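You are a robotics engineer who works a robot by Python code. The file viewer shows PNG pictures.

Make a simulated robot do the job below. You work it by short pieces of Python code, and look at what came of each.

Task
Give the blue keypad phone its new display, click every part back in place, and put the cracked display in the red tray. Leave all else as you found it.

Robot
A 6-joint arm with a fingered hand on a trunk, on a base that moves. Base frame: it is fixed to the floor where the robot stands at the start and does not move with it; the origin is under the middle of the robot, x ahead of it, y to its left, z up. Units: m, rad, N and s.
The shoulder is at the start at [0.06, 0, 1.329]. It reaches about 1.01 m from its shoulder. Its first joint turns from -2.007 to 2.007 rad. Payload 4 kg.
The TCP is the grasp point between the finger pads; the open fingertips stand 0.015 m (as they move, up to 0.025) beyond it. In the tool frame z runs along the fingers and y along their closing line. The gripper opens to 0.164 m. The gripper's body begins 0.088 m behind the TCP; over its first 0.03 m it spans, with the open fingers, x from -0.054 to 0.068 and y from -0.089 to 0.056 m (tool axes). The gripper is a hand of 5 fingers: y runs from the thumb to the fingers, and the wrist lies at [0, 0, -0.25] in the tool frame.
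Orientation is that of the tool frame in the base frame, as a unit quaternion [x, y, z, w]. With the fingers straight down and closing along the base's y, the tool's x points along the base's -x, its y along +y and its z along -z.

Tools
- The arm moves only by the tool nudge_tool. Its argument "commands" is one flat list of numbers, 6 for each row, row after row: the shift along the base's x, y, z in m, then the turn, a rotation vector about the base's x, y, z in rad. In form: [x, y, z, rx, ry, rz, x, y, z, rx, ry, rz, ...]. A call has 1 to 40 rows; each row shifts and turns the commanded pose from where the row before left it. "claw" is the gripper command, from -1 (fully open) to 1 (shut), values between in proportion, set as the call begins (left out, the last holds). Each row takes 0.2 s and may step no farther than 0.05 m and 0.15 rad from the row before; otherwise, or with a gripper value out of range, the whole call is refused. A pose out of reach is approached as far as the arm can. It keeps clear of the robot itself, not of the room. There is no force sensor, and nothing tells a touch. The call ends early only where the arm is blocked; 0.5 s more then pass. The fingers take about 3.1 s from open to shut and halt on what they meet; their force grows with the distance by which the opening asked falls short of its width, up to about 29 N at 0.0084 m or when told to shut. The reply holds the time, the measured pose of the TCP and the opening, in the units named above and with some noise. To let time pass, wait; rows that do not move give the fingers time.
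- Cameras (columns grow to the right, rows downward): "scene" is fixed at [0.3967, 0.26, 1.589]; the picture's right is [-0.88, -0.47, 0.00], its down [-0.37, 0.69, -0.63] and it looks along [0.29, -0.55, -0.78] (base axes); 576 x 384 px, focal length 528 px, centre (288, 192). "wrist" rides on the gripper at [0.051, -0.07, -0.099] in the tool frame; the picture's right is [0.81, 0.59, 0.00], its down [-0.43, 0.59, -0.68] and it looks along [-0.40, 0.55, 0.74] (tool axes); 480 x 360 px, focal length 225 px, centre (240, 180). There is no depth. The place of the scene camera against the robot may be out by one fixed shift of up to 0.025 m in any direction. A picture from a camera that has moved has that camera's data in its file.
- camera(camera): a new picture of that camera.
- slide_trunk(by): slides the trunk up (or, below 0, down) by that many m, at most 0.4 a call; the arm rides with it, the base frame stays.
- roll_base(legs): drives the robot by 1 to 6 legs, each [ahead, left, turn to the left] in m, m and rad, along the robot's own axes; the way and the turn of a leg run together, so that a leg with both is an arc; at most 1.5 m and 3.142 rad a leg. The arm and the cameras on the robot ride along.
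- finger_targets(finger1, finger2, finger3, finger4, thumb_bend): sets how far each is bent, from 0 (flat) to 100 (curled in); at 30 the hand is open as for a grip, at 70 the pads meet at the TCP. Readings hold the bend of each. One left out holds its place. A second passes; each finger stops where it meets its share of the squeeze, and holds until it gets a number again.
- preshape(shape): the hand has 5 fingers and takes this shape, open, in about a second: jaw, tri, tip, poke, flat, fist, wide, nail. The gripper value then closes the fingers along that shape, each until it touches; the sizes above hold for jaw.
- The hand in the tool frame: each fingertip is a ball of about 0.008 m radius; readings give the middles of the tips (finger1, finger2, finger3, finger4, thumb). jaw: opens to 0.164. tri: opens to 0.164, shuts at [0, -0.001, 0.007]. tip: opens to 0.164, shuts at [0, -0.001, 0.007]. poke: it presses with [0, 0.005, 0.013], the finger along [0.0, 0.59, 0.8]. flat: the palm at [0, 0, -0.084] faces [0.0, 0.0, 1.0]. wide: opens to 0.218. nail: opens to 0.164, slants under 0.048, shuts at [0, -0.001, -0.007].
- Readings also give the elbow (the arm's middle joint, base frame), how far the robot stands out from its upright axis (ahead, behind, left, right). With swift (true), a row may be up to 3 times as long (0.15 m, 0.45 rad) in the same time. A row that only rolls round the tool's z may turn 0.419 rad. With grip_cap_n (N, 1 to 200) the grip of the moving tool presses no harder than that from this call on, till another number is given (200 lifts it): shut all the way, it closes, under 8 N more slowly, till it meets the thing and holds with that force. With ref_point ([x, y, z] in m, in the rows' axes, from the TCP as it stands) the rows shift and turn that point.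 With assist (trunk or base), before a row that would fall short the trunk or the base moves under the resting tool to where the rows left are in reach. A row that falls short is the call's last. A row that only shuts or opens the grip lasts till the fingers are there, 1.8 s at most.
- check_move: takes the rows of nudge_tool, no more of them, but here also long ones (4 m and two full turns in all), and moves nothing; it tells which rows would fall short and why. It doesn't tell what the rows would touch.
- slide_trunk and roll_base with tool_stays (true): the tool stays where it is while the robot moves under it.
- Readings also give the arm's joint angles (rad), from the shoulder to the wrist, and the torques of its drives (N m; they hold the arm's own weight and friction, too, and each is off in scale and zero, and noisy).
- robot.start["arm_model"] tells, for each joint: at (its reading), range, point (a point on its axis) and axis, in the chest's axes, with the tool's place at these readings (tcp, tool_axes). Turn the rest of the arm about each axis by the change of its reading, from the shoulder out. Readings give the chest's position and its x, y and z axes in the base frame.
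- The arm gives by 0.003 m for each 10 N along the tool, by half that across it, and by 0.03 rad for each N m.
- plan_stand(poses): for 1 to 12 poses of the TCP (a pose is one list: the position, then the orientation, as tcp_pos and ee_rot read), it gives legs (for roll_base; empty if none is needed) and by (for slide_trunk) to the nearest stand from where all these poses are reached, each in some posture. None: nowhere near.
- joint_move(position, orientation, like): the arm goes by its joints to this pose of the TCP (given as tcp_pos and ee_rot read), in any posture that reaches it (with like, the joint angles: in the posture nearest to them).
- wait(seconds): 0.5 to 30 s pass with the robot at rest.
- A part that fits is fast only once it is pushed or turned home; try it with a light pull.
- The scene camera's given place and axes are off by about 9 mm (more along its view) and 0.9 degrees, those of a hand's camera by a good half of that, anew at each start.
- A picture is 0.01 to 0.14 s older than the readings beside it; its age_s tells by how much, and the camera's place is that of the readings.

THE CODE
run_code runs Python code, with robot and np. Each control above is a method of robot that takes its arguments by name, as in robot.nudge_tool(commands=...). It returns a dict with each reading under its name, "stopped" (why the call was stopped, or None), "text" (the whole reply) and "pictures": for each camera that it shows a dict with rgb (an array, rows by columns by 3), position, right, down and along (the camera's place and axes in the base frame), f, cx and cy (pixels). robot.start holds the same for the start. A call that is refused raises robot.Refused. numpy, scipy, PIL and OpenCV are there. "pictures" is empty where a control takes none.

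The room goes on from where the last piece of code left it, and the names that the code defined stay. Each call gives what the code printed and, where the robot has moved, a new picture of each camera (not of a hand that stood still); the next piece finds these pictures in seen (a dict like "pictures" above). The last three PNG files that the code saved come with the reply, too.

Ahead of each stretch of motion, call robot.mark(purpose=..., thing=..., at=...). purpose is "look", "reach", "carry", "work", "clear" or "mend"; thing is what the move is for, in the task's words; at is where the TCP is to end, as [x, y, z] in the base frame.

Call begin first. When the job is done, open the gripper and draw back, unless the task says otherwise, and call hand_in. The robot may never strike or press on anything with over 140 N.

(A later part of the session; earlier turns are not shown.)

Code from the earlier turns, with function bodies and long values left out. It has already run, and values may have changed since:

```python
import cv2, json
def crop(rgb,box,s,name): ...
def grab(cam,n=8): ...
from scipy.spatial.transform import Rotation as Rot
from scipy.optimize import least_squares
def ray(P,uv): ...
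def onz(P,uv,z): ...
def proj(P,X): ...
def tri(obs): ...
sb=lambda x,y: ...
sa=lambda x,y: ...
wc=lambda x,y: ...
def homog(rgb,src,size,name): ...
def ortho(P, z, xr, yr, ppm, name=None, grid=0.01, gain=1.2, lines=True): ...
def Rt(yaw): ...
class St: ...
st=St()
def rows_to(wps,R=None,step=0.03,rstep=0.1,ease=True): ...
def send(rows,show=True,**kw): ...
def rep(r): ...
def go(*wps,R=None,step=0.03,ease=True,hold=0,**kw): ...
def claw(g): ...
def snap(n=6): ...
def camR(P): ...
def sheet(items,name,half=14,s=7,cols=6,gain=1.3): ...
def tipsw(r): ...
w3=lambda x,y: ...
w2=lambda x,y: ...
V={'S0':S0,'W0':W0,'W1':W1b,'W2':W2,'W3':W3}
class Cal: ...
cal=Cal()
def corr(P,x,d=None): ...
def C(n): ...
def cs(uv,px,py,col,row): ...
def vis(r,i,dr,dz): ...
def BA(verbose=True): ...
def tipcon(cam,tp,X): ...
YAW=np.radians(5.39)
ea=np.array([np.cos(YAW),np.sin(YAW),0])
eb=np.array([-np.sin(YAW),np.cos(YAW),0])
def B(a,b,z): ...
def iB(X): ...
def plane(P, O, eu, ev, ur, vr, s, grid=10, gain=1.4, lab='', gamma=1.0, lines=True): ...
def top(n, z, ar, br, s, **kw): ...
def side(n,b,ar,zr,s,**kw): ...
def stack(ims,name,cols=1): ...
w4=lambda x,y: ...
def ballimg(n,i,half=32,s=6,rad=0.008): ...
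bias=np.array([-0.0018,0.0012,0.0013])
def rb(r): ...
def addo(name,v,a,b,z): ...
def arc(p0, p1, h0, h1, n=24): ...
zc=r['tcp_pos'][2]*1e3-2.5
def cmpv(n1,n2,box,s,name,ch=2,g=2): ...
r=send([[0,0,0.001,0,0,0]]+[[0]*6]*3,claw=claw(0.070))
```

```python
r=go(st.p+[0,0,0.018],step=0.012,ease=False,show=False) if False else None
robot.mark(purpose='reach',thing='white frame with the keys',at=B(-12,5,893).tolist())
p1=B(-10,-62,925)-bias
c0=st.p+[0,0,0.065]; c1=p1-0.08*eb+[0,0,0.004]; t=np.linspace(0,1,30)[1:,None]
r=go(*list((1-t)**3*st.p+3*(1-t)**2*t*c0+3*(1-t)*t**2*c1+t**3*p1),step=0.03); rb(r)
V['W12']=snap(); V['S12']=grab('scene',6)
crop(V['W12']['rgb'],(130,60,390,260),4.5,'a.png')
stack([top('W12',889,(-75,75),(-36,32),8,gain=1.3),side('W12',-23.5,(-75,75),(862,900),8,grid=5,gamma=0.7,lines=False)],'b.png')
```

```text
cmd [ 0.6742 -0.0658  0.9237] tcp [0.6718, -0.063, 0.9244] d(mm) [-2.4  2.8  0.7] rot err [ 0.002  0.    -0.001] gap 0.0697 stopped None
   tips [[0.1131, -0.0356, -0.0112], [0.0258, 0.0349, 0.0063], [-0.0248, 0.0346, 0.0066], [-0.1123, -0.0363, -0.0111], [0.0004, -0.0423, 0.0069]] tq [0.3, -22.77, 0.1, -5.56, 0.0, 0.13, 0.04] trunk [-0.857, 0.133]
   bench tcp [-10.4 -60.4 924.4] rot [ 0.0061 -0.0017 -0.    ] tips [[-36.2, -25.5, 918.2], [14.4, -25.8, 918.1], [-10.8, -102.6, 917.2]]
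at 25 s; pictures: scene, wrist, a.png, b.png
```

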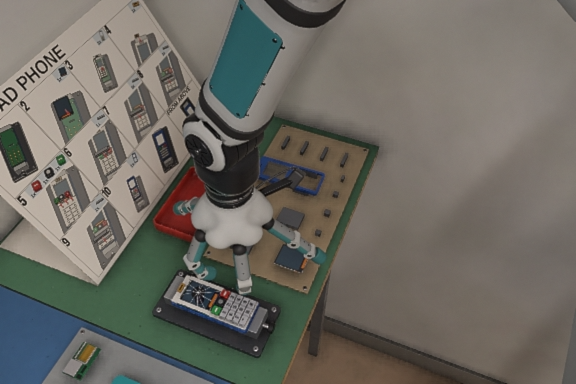

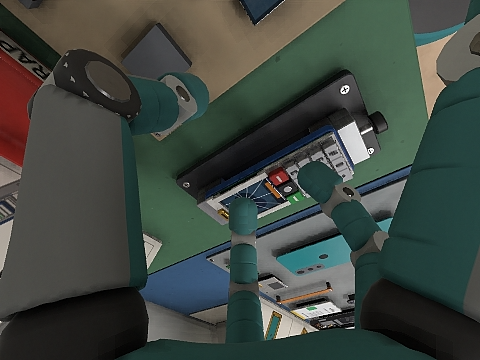

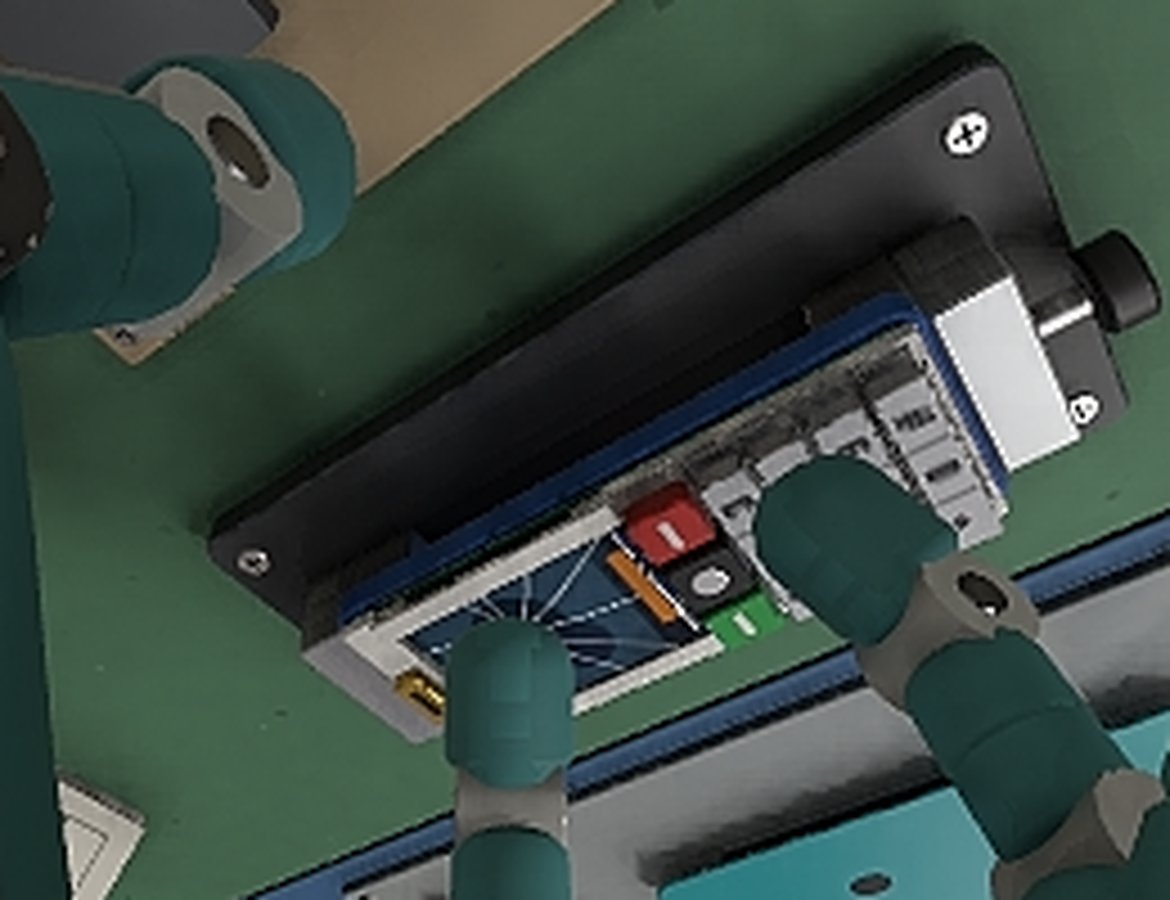

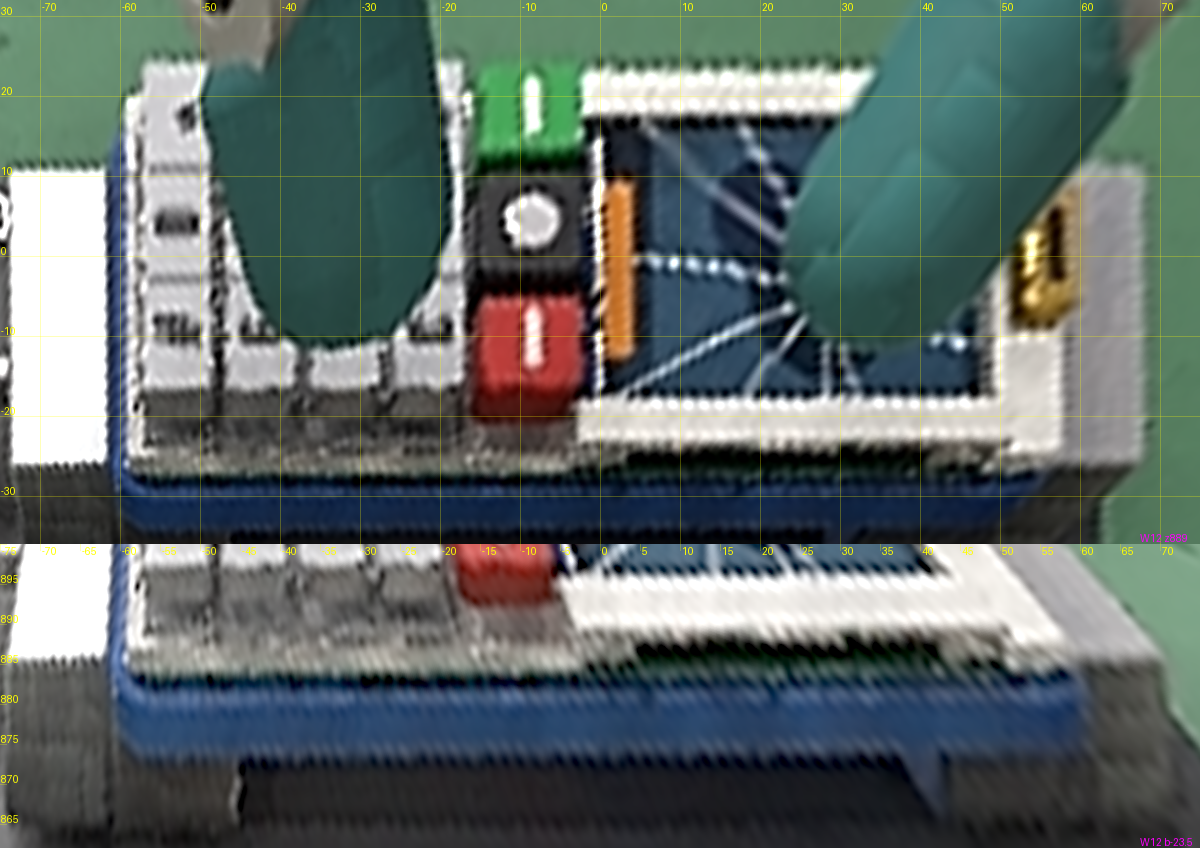

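```python
REF={'hNR':('W3',4.5),'hNL':('W4',3.2),'hFR':('W4',5),'b1':('W2',5),'b2':('W3',6),'red':('W4',5),'blk':('W4',5),'grn':('W4',5),'ncirc':('W3',9),'nfar':('W3',9),'crack':('W4',6),'pFL':('W2',7),'sqFL':('W2',7),'dFL':('W2',6)}
def patch(P,X,h,s=6):
    im=plane(P,np.array(X),ea,eb,(-h,h),(h,-h),s,grid=None).mean(2)
    return cv2.GaussianBlur(im,(0,0),s*0.45)
def findlm(P,n,search=4,s=6):
    v,h=REF[n]; X=cal.X[n]; uv=proj(P,X)
    if not(8<uv[0]<472 and 8<uv[1]<352): return None,0
    T=patch(C(v),X,h,s); I=patch(P,X,h+search,s)
    m=cv2.matchTemplate(I,T,cv2.TM_CCOEFF_NORMED); j,i=np.unravel_index(m.argmax(),m.shape)
    if not(0<i<m.shape[1]-1 and 0<j<m.shape[0]-1): return None,0
    di=0.5*(m[j,i-1]-m[j,i+1])/(m[j,i-1]-2*m[j,i]+m[j,i+1]); dj=0.5*(m[j-1,i]-m[j+1,i])/(m[j-1,i]-2*m[j,i]+m[j+1,i])
    da=(i+di-(m.shape[1]-1)/2)/s; db=-(j+dj-(m.shape[0]-1)/2)/s
    return proj(P,X+1e-3*(da*ea+db*eb)),m.max()
def register(name,lms,thr=0.75,verbose=True,extra=()):
    cal.d[name]=np.zeros(6); P=C(name); ob=list(extra)
    for n in lms:
        uv,sc=findlm(P,n)
        if uv is not None and sc>thr: ob.append((n,cal.X[n],uv,sc))
    def res(d):
        Q=corr(V[name],cal.w,d)
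        return np.r_[np.concatenate([(proj(Q,X)-uv)/0.3 for n,X,uv,sc in ob]),d/np.r_[[0.001]*3,[0.002]*3]]
    so=least_squares(res,np.zeros(6),loss='soft_l1',x_scale=1e-3); cal.d[name]=so.x
    if verbose: print(name,'d',np.round(so.x*1e3,1),[(n,round(float(sc),2),np.round(proj(C(name),X)-uv,1).tolist()) for n,X,uv,sc in ob])
    return ob
ob=register('W12',REF)
register('W6',['hNL','red','blk','grn','crack','ncirc','nfar','b2']);register('W5',['hNL','red','blk','grn','crack','ncirc','nfar','b2']);register('W7',['hNL','red','blk','grn','crack','ncirc','nfar','b2'])
stack([top('W12',889.5,(-70,70),(-36,30),9,gain=1.1,grid=5,lines=False),side('W12',-23.3,(-70,70),(872,898),9,grid=2,gamma=0.7,lines=False,gain=1.2)],'a.png')
for ar in ((-55,-20),(-15,-6),(-2,2),(8,38),(44,48),(53,56)):
    im=side('W12',-23.3,ar,(878,894),2,grid=None).mean(1)
    print(ar,[(894-(i+0.5)/2,int(v[0])) for i,v in enumerate(im)])
```

```text
W12 d [-0.3  0.9 -0.9  0.9  0.1 -1.8] [('hNR', 0.97, [-0.2, 0.1]), ('hFR', 0.9, [-0.2, -0.1]), ('red', 0.95, [0.1, 0.1]), ('blk', 0.99, [-0.0, -0.0]), ('grn', 0.98, [-0.0, -0.2]), ('ncirc', 0.97, [0.2, 0.1]), ('nfar', 0.89, [-0.1, -0.0]), ('dFL', 0.95, [0.3, 0.1])]
W6 d [ 0.5  1.5 -0.3  0.9 -0.3  0.3] [('hNL', 0.76, [-0.1, -0.0]), ('red', 0.98, [0.1, 0.1]), ('blk', 0.99, [-0.0, 0.0]), ('grn', 0.99, [-0.0, -0.2]), ('crack', 0.8, [-0.0, 0.1]), ('ncirc', 0.96, [0.0, 0.2]), ('nfar', 0.96, [0.1, -0.1])]
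W5 d [ 0.4  1.5 -0.2  1.2  0.1 -0.2] [('red', 0.99, [0.1, 0.2]), ('blk', 0.99, [-0.1, 0.0]), ('grn', 0.99, [-0.2, -0.2]), ('crack', 0.94, [0.1, 0.0]), ('ncirc', 0.96, [0.0, 0.2]), ('nfar', 0.94, [-0.0, -0.1])]
W7 d [ 1.4  0.4  1.   0.7  0.1 -0.2] [('hNL', 0.83, [-0.0, -0.0]), ('red', 0.96, [-0.1, -0.1]), ('blk', 0.98, [-0.2, 0.1]), ('grn', 0.89, [0.2, 0.4]), ('crack', 0.9, [0.1, -0.2]), ('ncirc', 0.98, [0.0, 0.1]), ('nfar', 0.96, [-0.0, -0.0])]
(-55, -20) [(893.75, 54), (893.25, 49), (892.75, 43), (892.25, 41), (891.75, 41), (891.25, 41), (890.75, 45), (890.25, 53), (889.75, 60), (889.25, 63), (888.75, 64), (888.25, 66), (887.75, 72), (887.25, 80), (886.75, 87), (886.25, 89), (885.75, 91), (885.25, 92), (884.75, 81), (884.25, 54), (883.75, 23), (883.25, 2), (882.75, -1), (882.25, 6), (881.75, 19), (881.25, 29), (880.75, 30), (880.25, 24), (879.75, 16), (879.25, 12), (878.75, 12), (878.25, 14)]
(-15, -6) [(893.75, 48), (893.25, 44), (892.75, 46), (892.25, 54), (891.75, 62), (891.25, 64), (890.75, 59), (890.25, 56), (889.75, 55), (889.25, 53), (888.75, 52), (888.25, 58), (887.75, 73), (887.25, 88), (886.75, 95), (886.25, 94), (885.75, 91), (885.25, 89), (884.75, 78), (884.25, 52), (883.75, 22), (883.25, 1), (882.75, -2), (882.25, 7), (881.75, 22), (881.25, 32), (880.75, 31), (880.25, 22), (879.75, 14), (879.25, 10), (878.75, 10), (878.25, 11)]
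(-2, 2) [(893.75, 166), (893.25, 162), (892.75, 161), (892.25, 162), (891.75, 166), (891.25, 175), (890.75, 181), (890.25, 172), (889.75, 138), (889.25, 96), (888.75, 71), (888.25, 70), (887.75, 77), (887.25, 76), (886.75, 73), (886.25, 67), (885.75, 52), (885.25, 28), (884.75, 12), (884.25, 10), (883.75, 11), (883.25, 6), (882.75, 1), (882.25, 5), (881.75, 15), (881.25, 22), (880.75, 19), (880.25, 13), (879.75, 10), (879.25, 11), (878.75, 13), (878.25, 14)]
(8, 38) [(893.75, 165), (893.25, 163), (892.75, 163), (892.25, 164), (891.75, 168), (891.25, 176), (890.75, 182), (890.25, 174), (889.75, 147), (889.25, 113), (888.75, 82), (888.25, 54), (887.75, 25), (887.25, 4), (886.75, -4), (886.25, -3), (885.75, 0), (885.25, 6), (884.75, 15), (884.25, 22), (883.75, 21), (883.25, 12), (882.75, 5), (882.25, 8), (881.75, 17), (881.25, 23), (880.75, 22), (880.25, 17), (879.75, 13), (879.25, 12), (878.75, 13), (878.25, 13)]
(44, 48) [(893.75, 162), (893.25, 162), (892.75, 162), (892.25, 165), (891.75, 171), (891.25, 179), (890.75, 180), (890.25, 165), (889.75, 133), (889.25, 98), (888.75, 76), (888.25, 71), (887.75, 76), (887.25, 81), (886.75, 77), (886.25, 62), (885.75, 40), (885.25, 20), (884.75, 12), (884.25, 17), (883.75, 24), (883.25, 22), (882.75, 16), (882.25, 14), (881.75, 19), (881.25, 24), (880.75, 22), (880.25, 17), (879.75, 13), (879.25, 12), (878.75, 12), (878.25, 13)]
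(53, 56) [(893.75, 109), (893.25, 118), (892.75, 124), (892.25, 131), (891.75, 142), (891.25, 152), (890.75, 159), (890.25, 166), (889.75, 174), (889.25, 181), (888.75, 184), (888.25, 174), (887.75, 149), (887.25, 118), (886.75, 95), (886.25, 87), (885.75, 88), (885.25, 91), (884.75, 79), (884.25, 54), (883.75, 25), (883.25, 8), (882.75, 7), (882.25, 16), (881.75, 26), (881.25, 31), (880.75, 29), (880.25, 22), (879.75, 14), (879.25, 9), (878.75, 8), (878.25, 9)]
at 25 s; pictures: a.png
```

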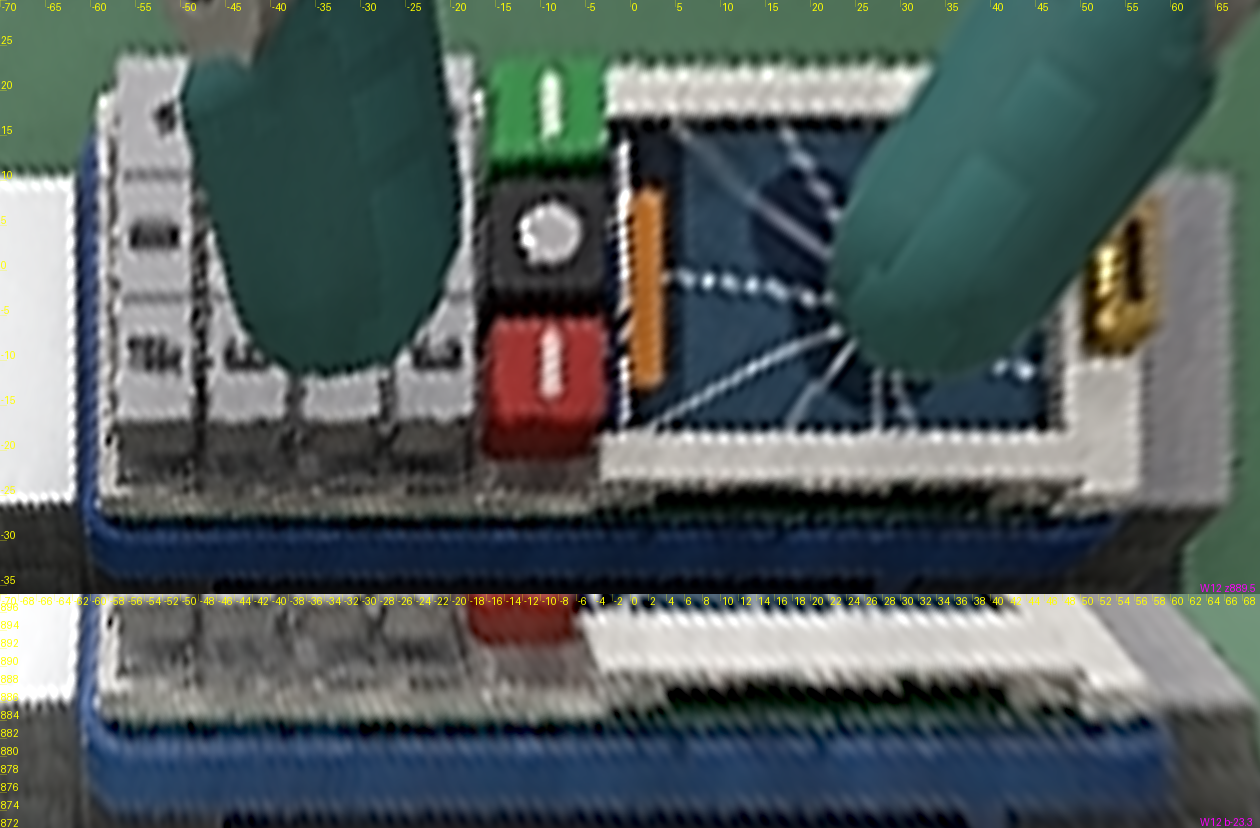

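```python
robot.mark(purpose='reach',thing='white frame with the keys',at=B(20,6,894.3).tolist())
# camera-in-tool transform, averaged, so a registered picture gives the TCP
Ts=[]
for n in V:
    if n[0]=='W' and 'r' in V[n]:
        Rq=Rot.from_quat(V[n]['r']['ee_rot']); Ts.append((Rq.inv()*Rot.from_matrix(camR(V[n])),Rq.inv().apply(V[n]['position']-V[n]['r']['tcp_pos'])))
Rct=Rot.concatenate([t[0] for t in Ts]).mean(); pct=np.mean([t[1] for t in Ts],0); print(pct,np.std([t[1] for t in Ts],0))
pctc=pct+Rct.apply(cal.w[:3]); Rctc=Rct*Rot.from_rotvec(cal.w[3:])
def tcpv(n,show=True):
    P=C(n); R=Rot.from_matrix(camR(P))*Rctc.inv(); p=P['position']-R.apply(pctc)
    if show: print(n,'visual tcp',np.round(iB(p),2),'rot',np.round((R*Rt(YAW).inv()).as_rotvec(),4),'| minus cmd',np.round(iB(p)-iB(V[n]['cmd'][0]),2))
    return p,R
for n in ('W4','W5','W6','W7','W12'): tcpv(n)
bias=np.array([-0.0015,0.0015,0.0007])
p1=B(20,6,908)-bias
c0=st.p+0.035*eb+0.012*ea; c1=p1+[0,0,0.02]; t=np.linspace(0,1,30)[1:,None]
r=go(*list((1-t)**3*st.p+3*(1-t)**2*t*c0+3*(1-t)*t**2*c1+t**3*p1),step=0.02,R=Rot.from_rotvec([0.002,0,0.003])*Rt(YAW)); rb(r)
V['W13']=snap(); V['S13']=grab('scene',6)
ob=register('W13',REF); tcpv('W13')
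crop(V['W13']['rgb'],(130,20,400,260),4.3,'a.png')
stack([top('W13',888.7,(-70,70),(-32,30),9,gain=1.1,grid=5,lines=False),side('W13',-23.3,(-70,70),(872,898),9,grid=5,gamma=0.7,lines=False,gain=1.2)],'b.png')
```

```text
[ 0.0503 -0.0697 -0.0991] [0.0007 0.0007 0.0007]
W4 visual tcp [ -1.01   2.2  919.63] rot [-0.0037  0.0041 -0.0011] | minus cmd [-1.01  2.2   1.63]
W5 visual tcp [  0.2    5.39 894.87] rot [ 0.0012 -0.002  -0.0016] | minus cmd [-1.48  1.86  0.87]
W6 visual tcp [ -0.11   5.32 894.74] rot [ 0.0008 -0.0026 -0.0006] | minus cmd [-1.79  1.79  0.74]
W7 visual tcp [  0.33   4.43 906.89] rot [ 0.0009 -0.0026 -0.0017] | minus cmd [-1.35  0.89  0.89]
W12 visual tcp [ -9.8  -61.13 925.21] rot [ 0.0063 -0.0012 -0.0023] | minus cmd [-1.48  2.24  1.51]
cmd [0.6973 0.0045 0.9073] tcp [0.6954, 0.0056, 0.9076] d(mm) [-1.9  1.1  0.3] rot err [ 0.004  0.    -0.003] gap 0.0697 stopped None
   tips [[0.1131, -0.0356, -0.0112], [0.0258, 0.0349, 0.0063], [-0.0248, 0.0346, 0.0066], [-0.1123, -0.0363, -0.0111], [0.0004, -0.0423, 0.0069]] tq [0.65, -23.52, 0.18, -4.64, -0.1, -0.08, -0.05] trunk [-0.857, 0.133]
   bench tcp [ 19.5   5.7 907.6] rot [ 0.006   0.0003 -0.    ] tips [[-6.3, 40.6, 901.5], [44.3, 40.3, 901.2], [19.1, -36.6, 900.4]]
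W13 d [ 0.6  1.   0.3  0.7 -0.5 -0.2] [('red', 0.97, [0.2, 0.2]), ('blk', 0.98, [-0.1, 0.1]), ('grn', 0.98, [-0.1, -0.2]), ('ncirc', 0.97, [0.2, -0.0]), ('nfar', 0.91, [-0.2, 0.0]), ('crack', 0.82, [0.0, -0.1])]
W13 visual tcp [ 19.11   6.55 907.77] rot [ 0.0055 -0.0001 -0.0017] | minus cmd [-2.24  2.18  0.47]
at 27 s; pictures: scene, wrist, a.png, b.png
```

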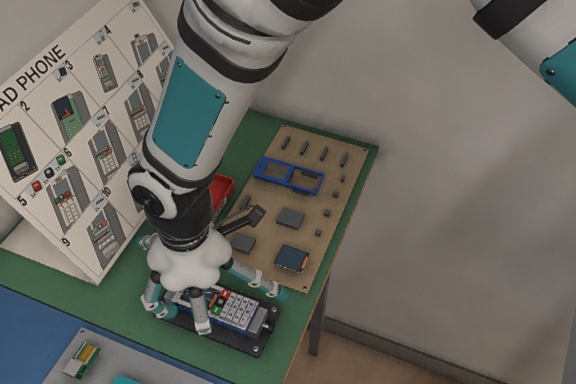

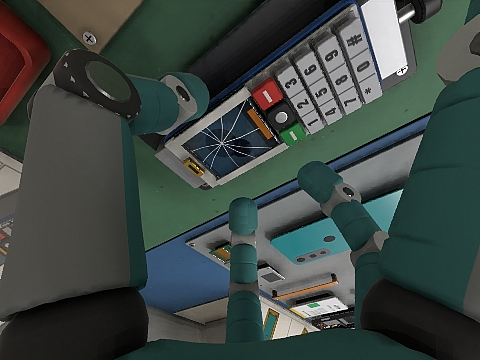

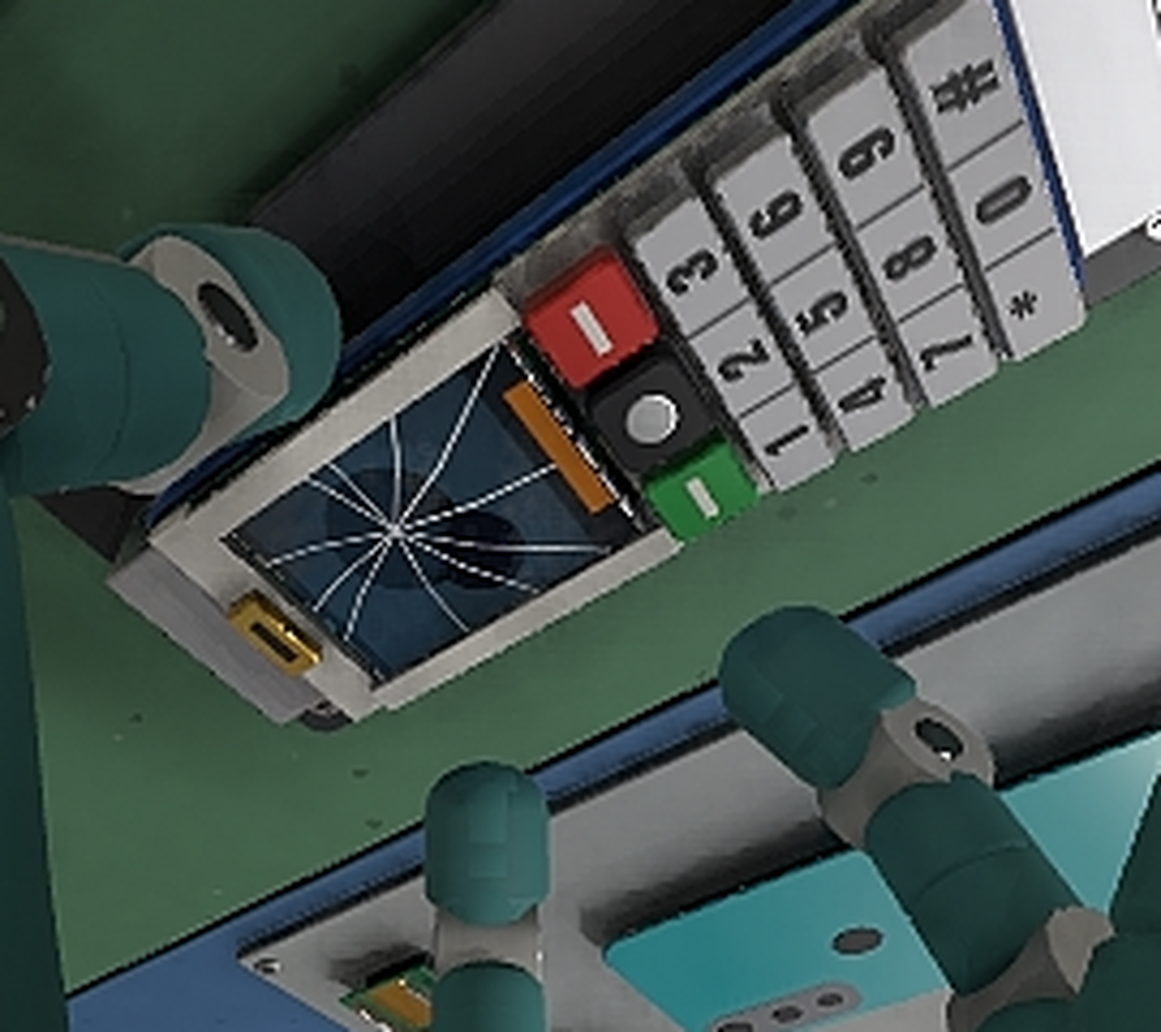

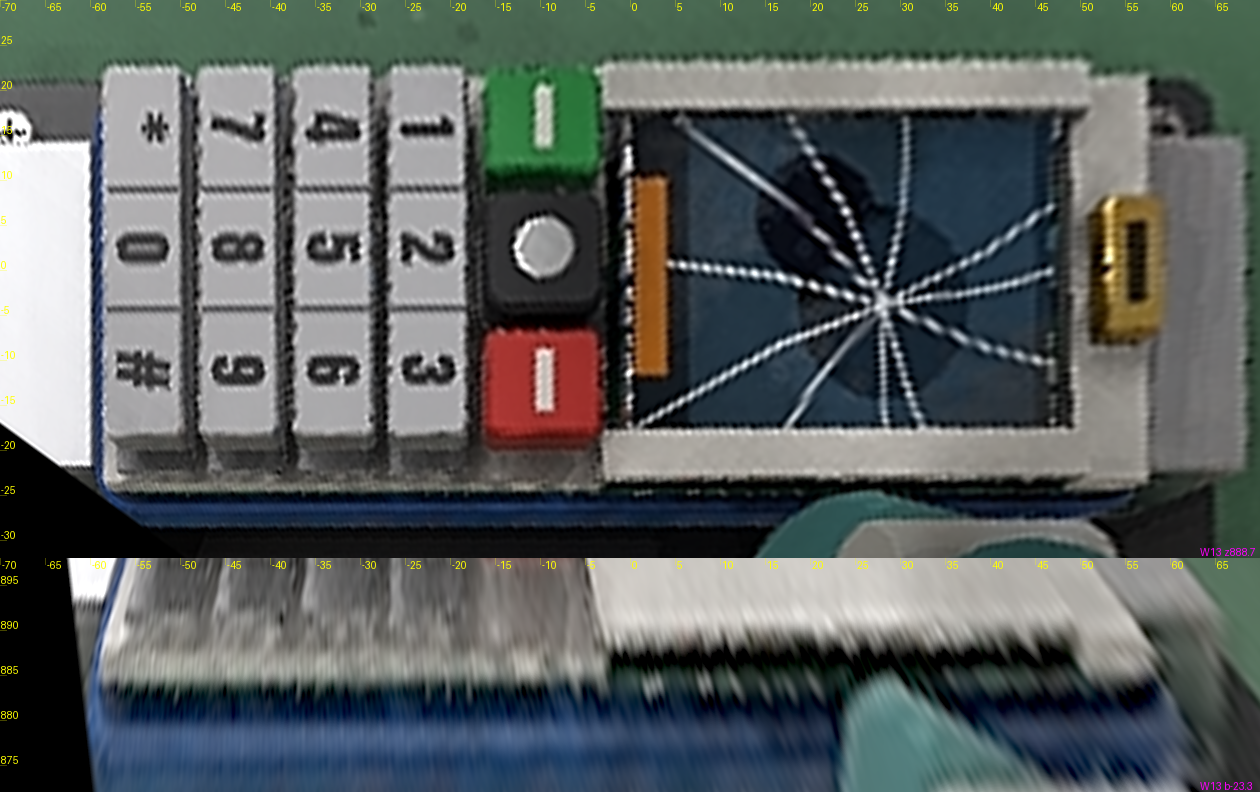

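```python
r=go(st.p+0.0007*ea-0.0006*eb-[0,0,0.0135],step=0.006,R=Rot.from_rotvec([-0.002,0,0.003])*Rt(YAW),claw=claw(0.062)); rb(r)
V['W14']=snap(); register('W14',REF); tcpv('W14')
```

```text
cmd [0.6981 0.0039 0.8938] tcp [0.6964, 0.0045, 0.895] d(mm) [-1.7  0.6  1.2] rot err [-0.004 -0.002 -0.003] gap 0.0606 stopped None
   tips [[0.1108, -0.0356, -0.0096], [0.0233, 0.0321, 0.0067], [-0.0223, 0.0309, 0.0071], [-0.1121, -0.0375, -0.0108], [-0.0009, -0.0403, 0.0069]] tq [-0.07, -23.52, 0.4, -4.87, -0.02, 0.02, 0.05] trunk [-0.857, 0.133]
   bench tcp [ 20.4   4.5 895. ] rot [-0.0059 -0.0023 -0.    ] tips [[-2.9, 36.6, 888.1], [42.7, 35.4, 887.8], [21.3, -35.8, 888.3]]
W14 d [ 0.4 -0.7  0.3  1.4 -0.4  0.3] [('red', 0.97, [0.1, 0.1]), ('blk', 0.99, [-0.1, 0.0]), ('grn', 0.98, [-0.2, -0.3]), ('ncirc', 0.96, [0.3, 0.1]), ('nfar', 0.95, [-0.1, 0.0]), ('crack', 0.85, [0.0, -0.1])]
W14 visual tcp [ 20.37   5.71 894.46] rot [-0.0025 -0.0025 -0.0007] | minus cmd [-1.68  1.95  0.66]
at 28 s; pictures: scene, wrist
```

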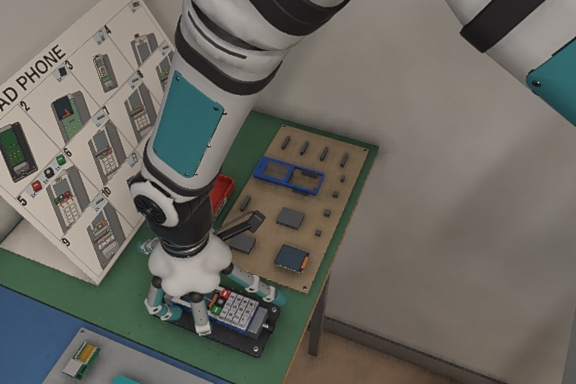

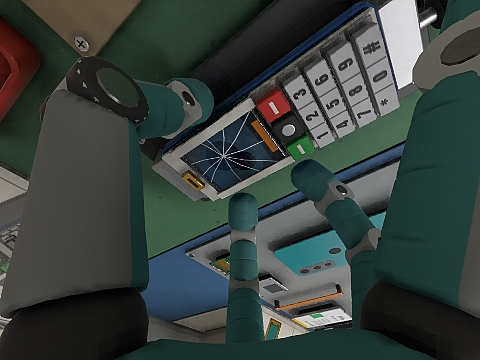

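```python
r=send(np.zeros((1,6)),claw=claw(0.036),grip_cap_n=20); rb(r); print(r['bend'])
V['W15']=snap(); register('W15',REF); tcpv('W15')
crop(V['W15']['rgb'],(130,20,400,260),4.3,'a.png')
V['S15']=grab('scene',6); crop(V['S15']['rgb'],(140,240,300,360),6,'b.png')
```

```text
cmd [0.6981 0.0039 0.8938] tcp [0.6973, 0.0037, 0.8957] d(mm) [-0.8 -0.2  1.9] rot err [-0.004 -0.002 -0.003] gap 0.0471 stopped None
   tips [[0.1091, -0.0348, -0.0068], [0.0169, 0.025, 0.0053], [-0.0163, 0.0238, 0.0061], [-0.1071, -0.035, -0.0055], [0.0003, -0.0326, 0.0069]] tq [-1.01, -22.25, 0.82, -4.41, 0.07, 0.09, 0.06] trunk [-0.857, 0.133]
   bench tcp [ 21.2   3.6 895.7] rot [-0.0059 -0.0023 -0.    ] tips [[4.3, 28.6, 890.2], [37.5, 27.4, 889.5], [20.9, -29.0, 889.0]]
[9.0, 59.0, 60.0, 11.0, 58.0]
W15 d [ 0.1  0.1 -1.2 -0.1 -0.3 -0.2] [('red', 0.97, [0.1, 0.1]), ('blk', 0.98, [-0.1, 0.1]), ('grn', 0.96, [-0.1, -0.2]), ('nfar', 0.95, [-0.0, 0.1]), ('crack', 0.87, [0.0, -0.1])]
W15 visual tcp [ 20.34   4.92 895.03] rot [-0.0033 -0.0031 -0.0022] | minus cmd [-1.71  1.16  1.23]
at 30 s; pictures: scene, wrist, a.png, b.png
```

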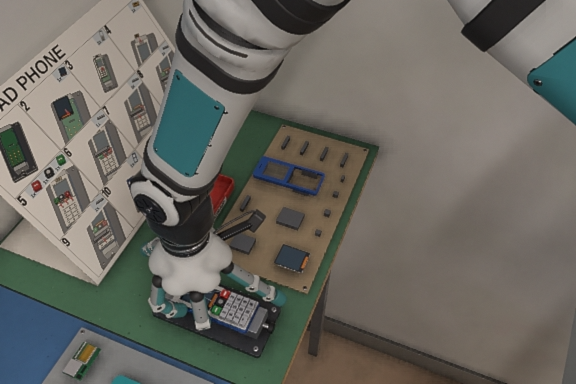

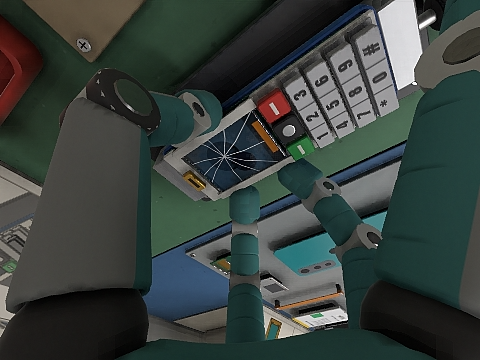

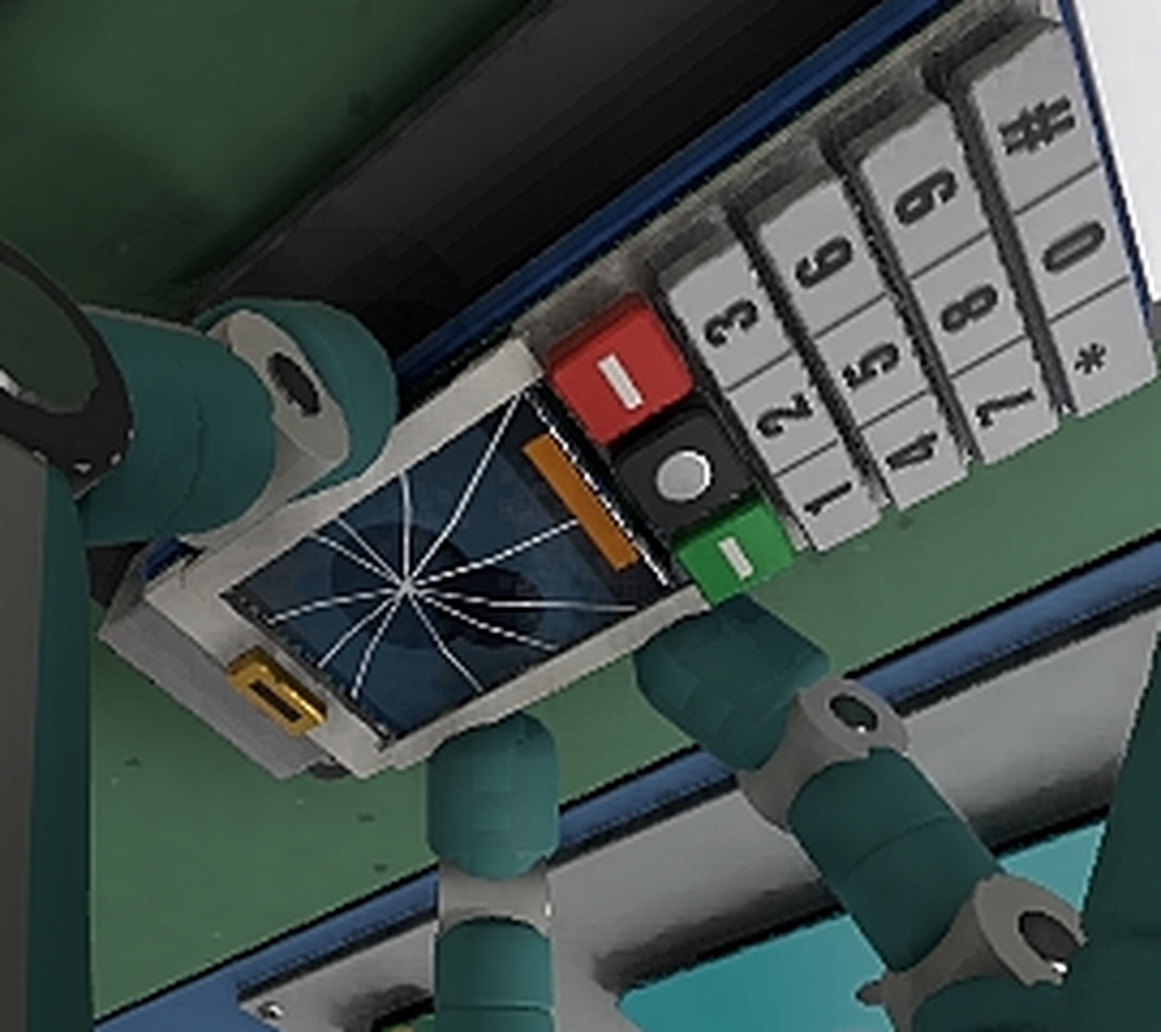

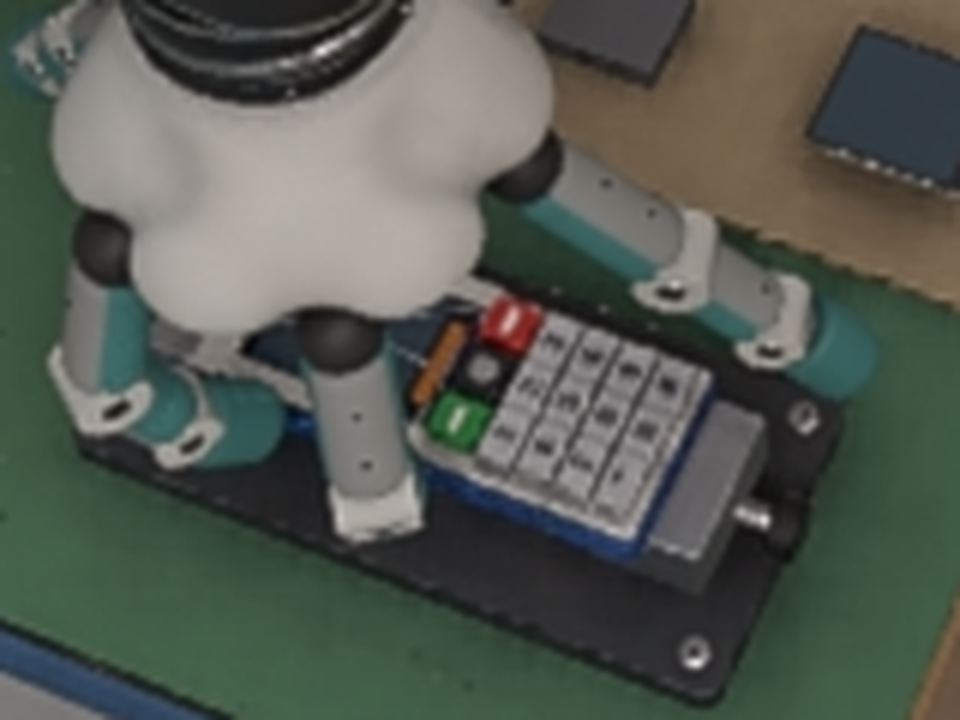

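```python
robot.mark(purpose='work',thing='white frame: pull it off',at=B(20,5,905).tolist())
G_frame=(st.p.copy(),st.R)
r=go(st.p+[0,0,0.005],step=0.00125,ease=False); rb(r); print(r['bend'])
V['W16']=snap(); register('W16',['hNL','b2','ncirc','nfar','crack']); tcpv('W16')
cmpv('W15','W16',(130,0,410,260),4,'a.png',ch=0,g=1.4)
crop(V['W16']['rgb'],(130,0,410,260),4,'b.png')
```

```text
cmd [0.6981 0.0039 0.8988] tcp [0.6963, 0.0045, 0.9014] d(mm) [-1.8  0.6  2.6] rot err [-0.004 -0.002 -0.003] gap 0.0448 stopped None
   tips [[0.1022, -0.0332, -0.003], [0.0167, 0.0222, 0.0051], [-0.015, 0.0212, 0.005], [-0.1003, -0.0329, -0.0029], [-0.0002, -0.0262, 0.0054]] tq [-0.72, -20.73, 0.28, -4.02, -0.12, 0.2, 0.0] trunk [-0.857, 0.133]
   bench tcp [ 20.3   4.5 901.4] rot [-0.0059 -0.0023 -0.    ] tips [[3.6, 26.7, 896.1], [35.3, 25.7, 896.3], [20.5, -21.7, 896.2]]
[15.0, 62.0, 62.0, 17.0, 59.0]
W16 d [-0.4  0.4  0.2  0.3 -0.  -0.2] [('nfar', 0.94, [-0.1, 0.0]), ('crack', 0.83, [0.1, 0.0])]
W16 visual tcp [ 20.02   4.94 901.29] rot [-0.0036 -0.0026 -0.0024] | minus cmd [-2.03  1.17  2.49]
at 31 s; pictures: scene, wrist, a.png, b.png
```

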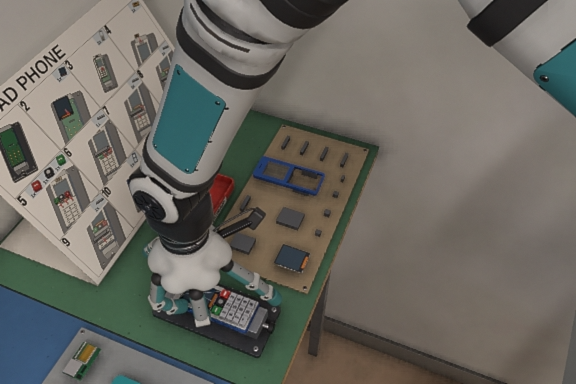

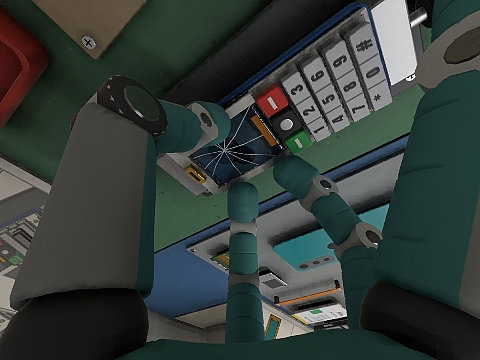

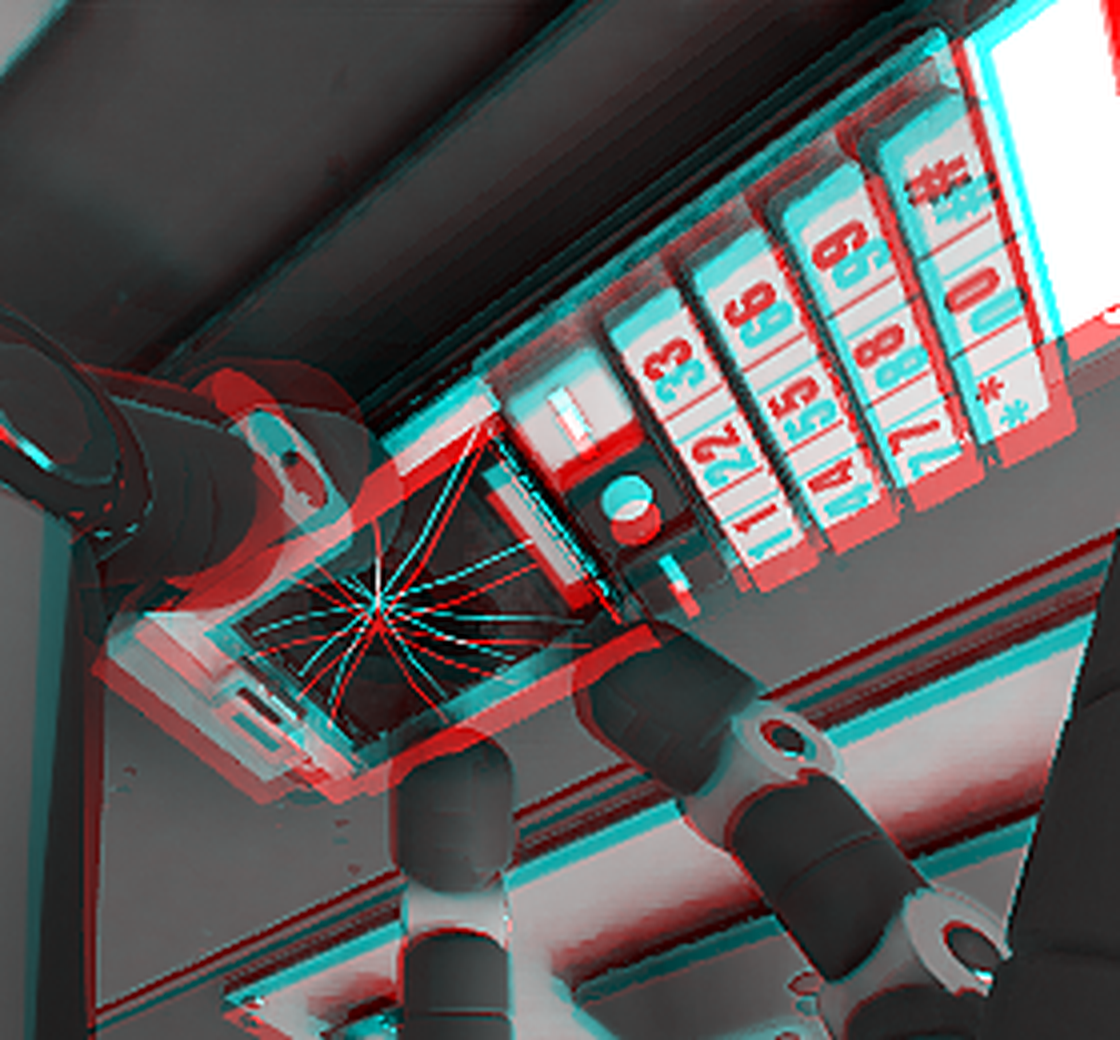

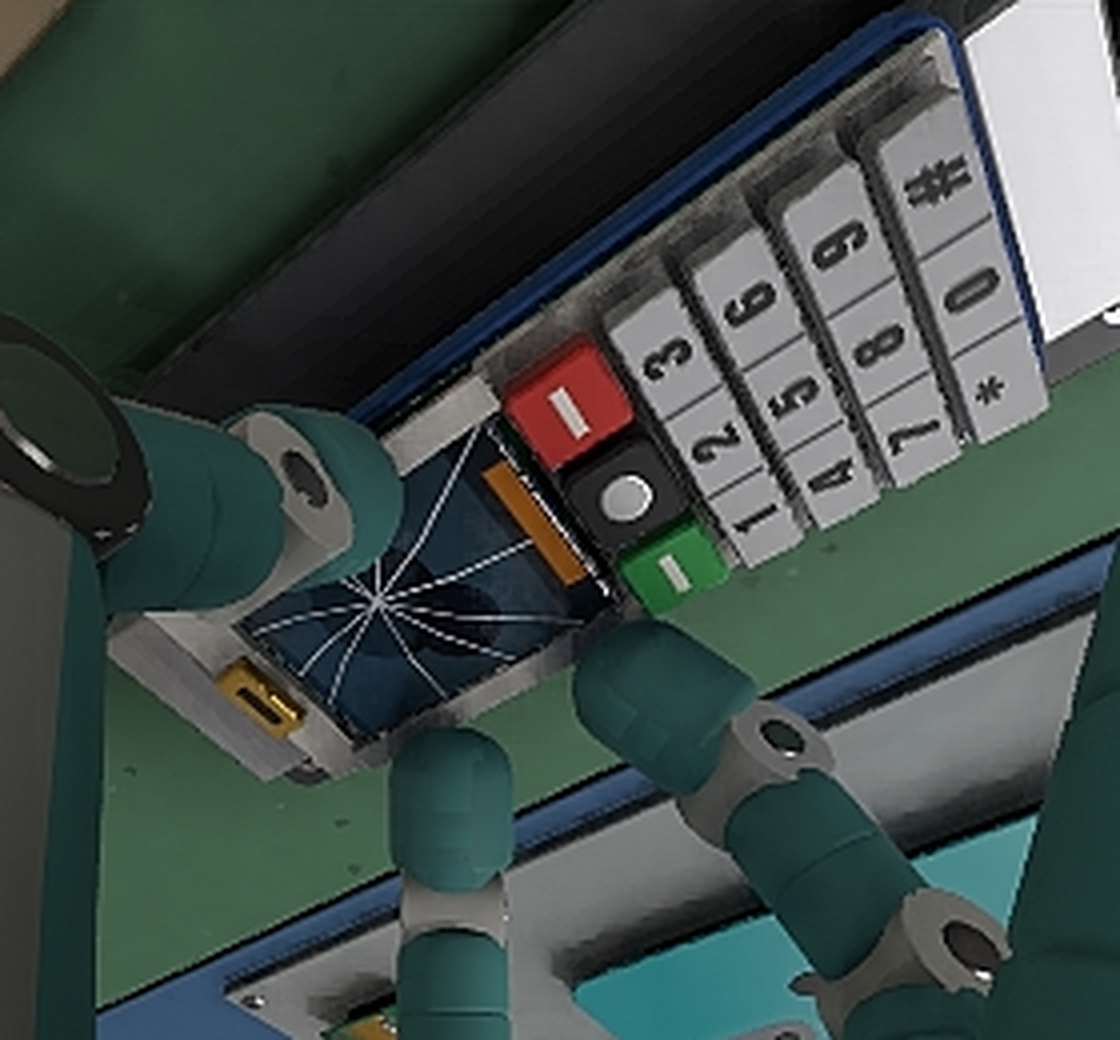

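```python
robot.mark(purpose='mend',thing='white frame: grip anew with the nails',at=B(15,0,910).tolist())
r=go(st.p+[0,0,0.011],step=0.008,claw=claw(0.06)); rb(r)
r=robot.preshape(shape='nail'); st.r=r; print(r['text'])
r=send(np.zeros((1,6)),claw=claw(0.056)); print(r['text'])
V['W17']=snap(); V['S17']=grab('scene',6)
crop(V['W17']['rgb'],(110,20,400,280),4,'a.png'); crop(V['S17']['rgb'],(130,220,310,360),6,'b.png')
```

```text
cmd [0.6981 0.0039 0.9098] tcp [0.6977, 0.0063, 0.9114] d(mm) [-0.4  2.4  1.6] rot err [-0.004 -0.002 -0.003] gap 0.06 stopped None
   tips [[0.113, -0.0365, -0.011], [0.0226, 0.0295, 0.0064], [-0.0217, 0.0314, 0.0072], [-0.1134, -0.037, -0.0118], [-0.0002, -0.0395, 0.0064]] tq [-0.01, -22.7, 0.2, -5.54, 0.05, 0.0, 0.03] trunk [-0.857, 0.133]
   bench tcp [ 21.9   6.2 911.4] rot [-0.0059 -0.0023 -0.    ] tips [[-0.7, 35.6, 904.8], [43.6, 37.5, 904.0], [22.1, -33.4, 905.2]]
clock: 33.0
tcp_pos: [0.6976, 0.0062, 0.9113]
ee_rot: [-0.047, 0.999, -0.003, 0.001]
finger_gap: 0.154
shape: nail
bend: [0.0, 31.0, 31.0, 0.0, 33.0]
fingertips: [[0.113, -0.0365, -0.011], [0.052, 0.0717, 0.0066], [-0.0514, 0.072, 0.0074], [-0.1134, -0.037, -0.0118], [0.0002, -0.0895, 0.0072]]
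joint angles: [0.052, 0.92, 0.0, 1.78, -0.005, 0.436, -1.707]
joint torques: [-0.33, -23.52, 0.84, -5.08, -0.02, 0.13, 0.17]
elbow: [0.4886, 0.0136, 1.5107]
trunk travel left (down, up): [-0.857, 0.133]
robot x, y, heading: [0.123, 0.0312, 0.003]
stands out: [0.702, 0.335, 0.308, 0.308]
chest position: [0.1253, 0.0317, 1.3281]
chest axes: [[1.0, 0.0038, -0.0019], [-0.0038, 1.0, -0.0007], [0.0019, 0.0007, 1.0]]
cmd [0.6981 0.0039 0.9098] tcp [0.6976, 0.0062, 0.9113] d(mm) [-0.5  2.3  1.5] rot err [-0.004 -0.002 -0.003] gap 0.0557 stopped None
   tips [[0.1125, -0.0356, -0.0095], [0.0189, 0.0257, -0.0038], [-0.0194, 0.0259, -0.0036], [-0.1112, -0.0361, -0.0095], [-0.0004, -0.0324, -0.0027]] tq [-0.08, -22.87, 0.9, -5.83, -0.13, -0.09, 0.08] trunk [-0.857, 0.133]
clock: 35.7
tcp_pos: [0.6976, 0.0062, 0.9113]
ee_rot: [-0.047, 0.999, -0.003, 0.001]
finger_gap: 0.0557
shape: nail
bend: [0.0, 62.0, 62.0, 0.0, 51.0]
fingertips: [[0.1125, -0.0356, -0.0095], [0.0189, 0.0257, -0.0038], [-0.0194, 0.0259, -0.0036], [-0.1112, -0.0361, -0.0095], [-0.0004, -0.0324, -0.0027]]
joint angles: [0.052, 0.92, 0.0, 1.78, -0.005, 0.436, -1.707]
joint torques: [-0.08, -22.87, 0.9, -5.83, -0.13, -0.09, 0.08]
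elbow: [0.4886, 0.0136, 1.5107]
joints allow a turn about the tool's z of: [4.712, -1.222]
trunk travel left (down, up): [-0.857, 0.133]
robot x, y, heading: [0.123, 0.0312, 0.003]
stands out: [0.701, 0.335, 0.308, 0.308]
chest position: [0.1253, 0.0317, 1.3281]
chest axes: [[1.0, 0.0038, -0.0019], [-0.0038, 1.0, -0.0007], [0.0019, 0.0007, 1.0]]
at 36 s; pictures: scene, wrist, a.png, b.png
```

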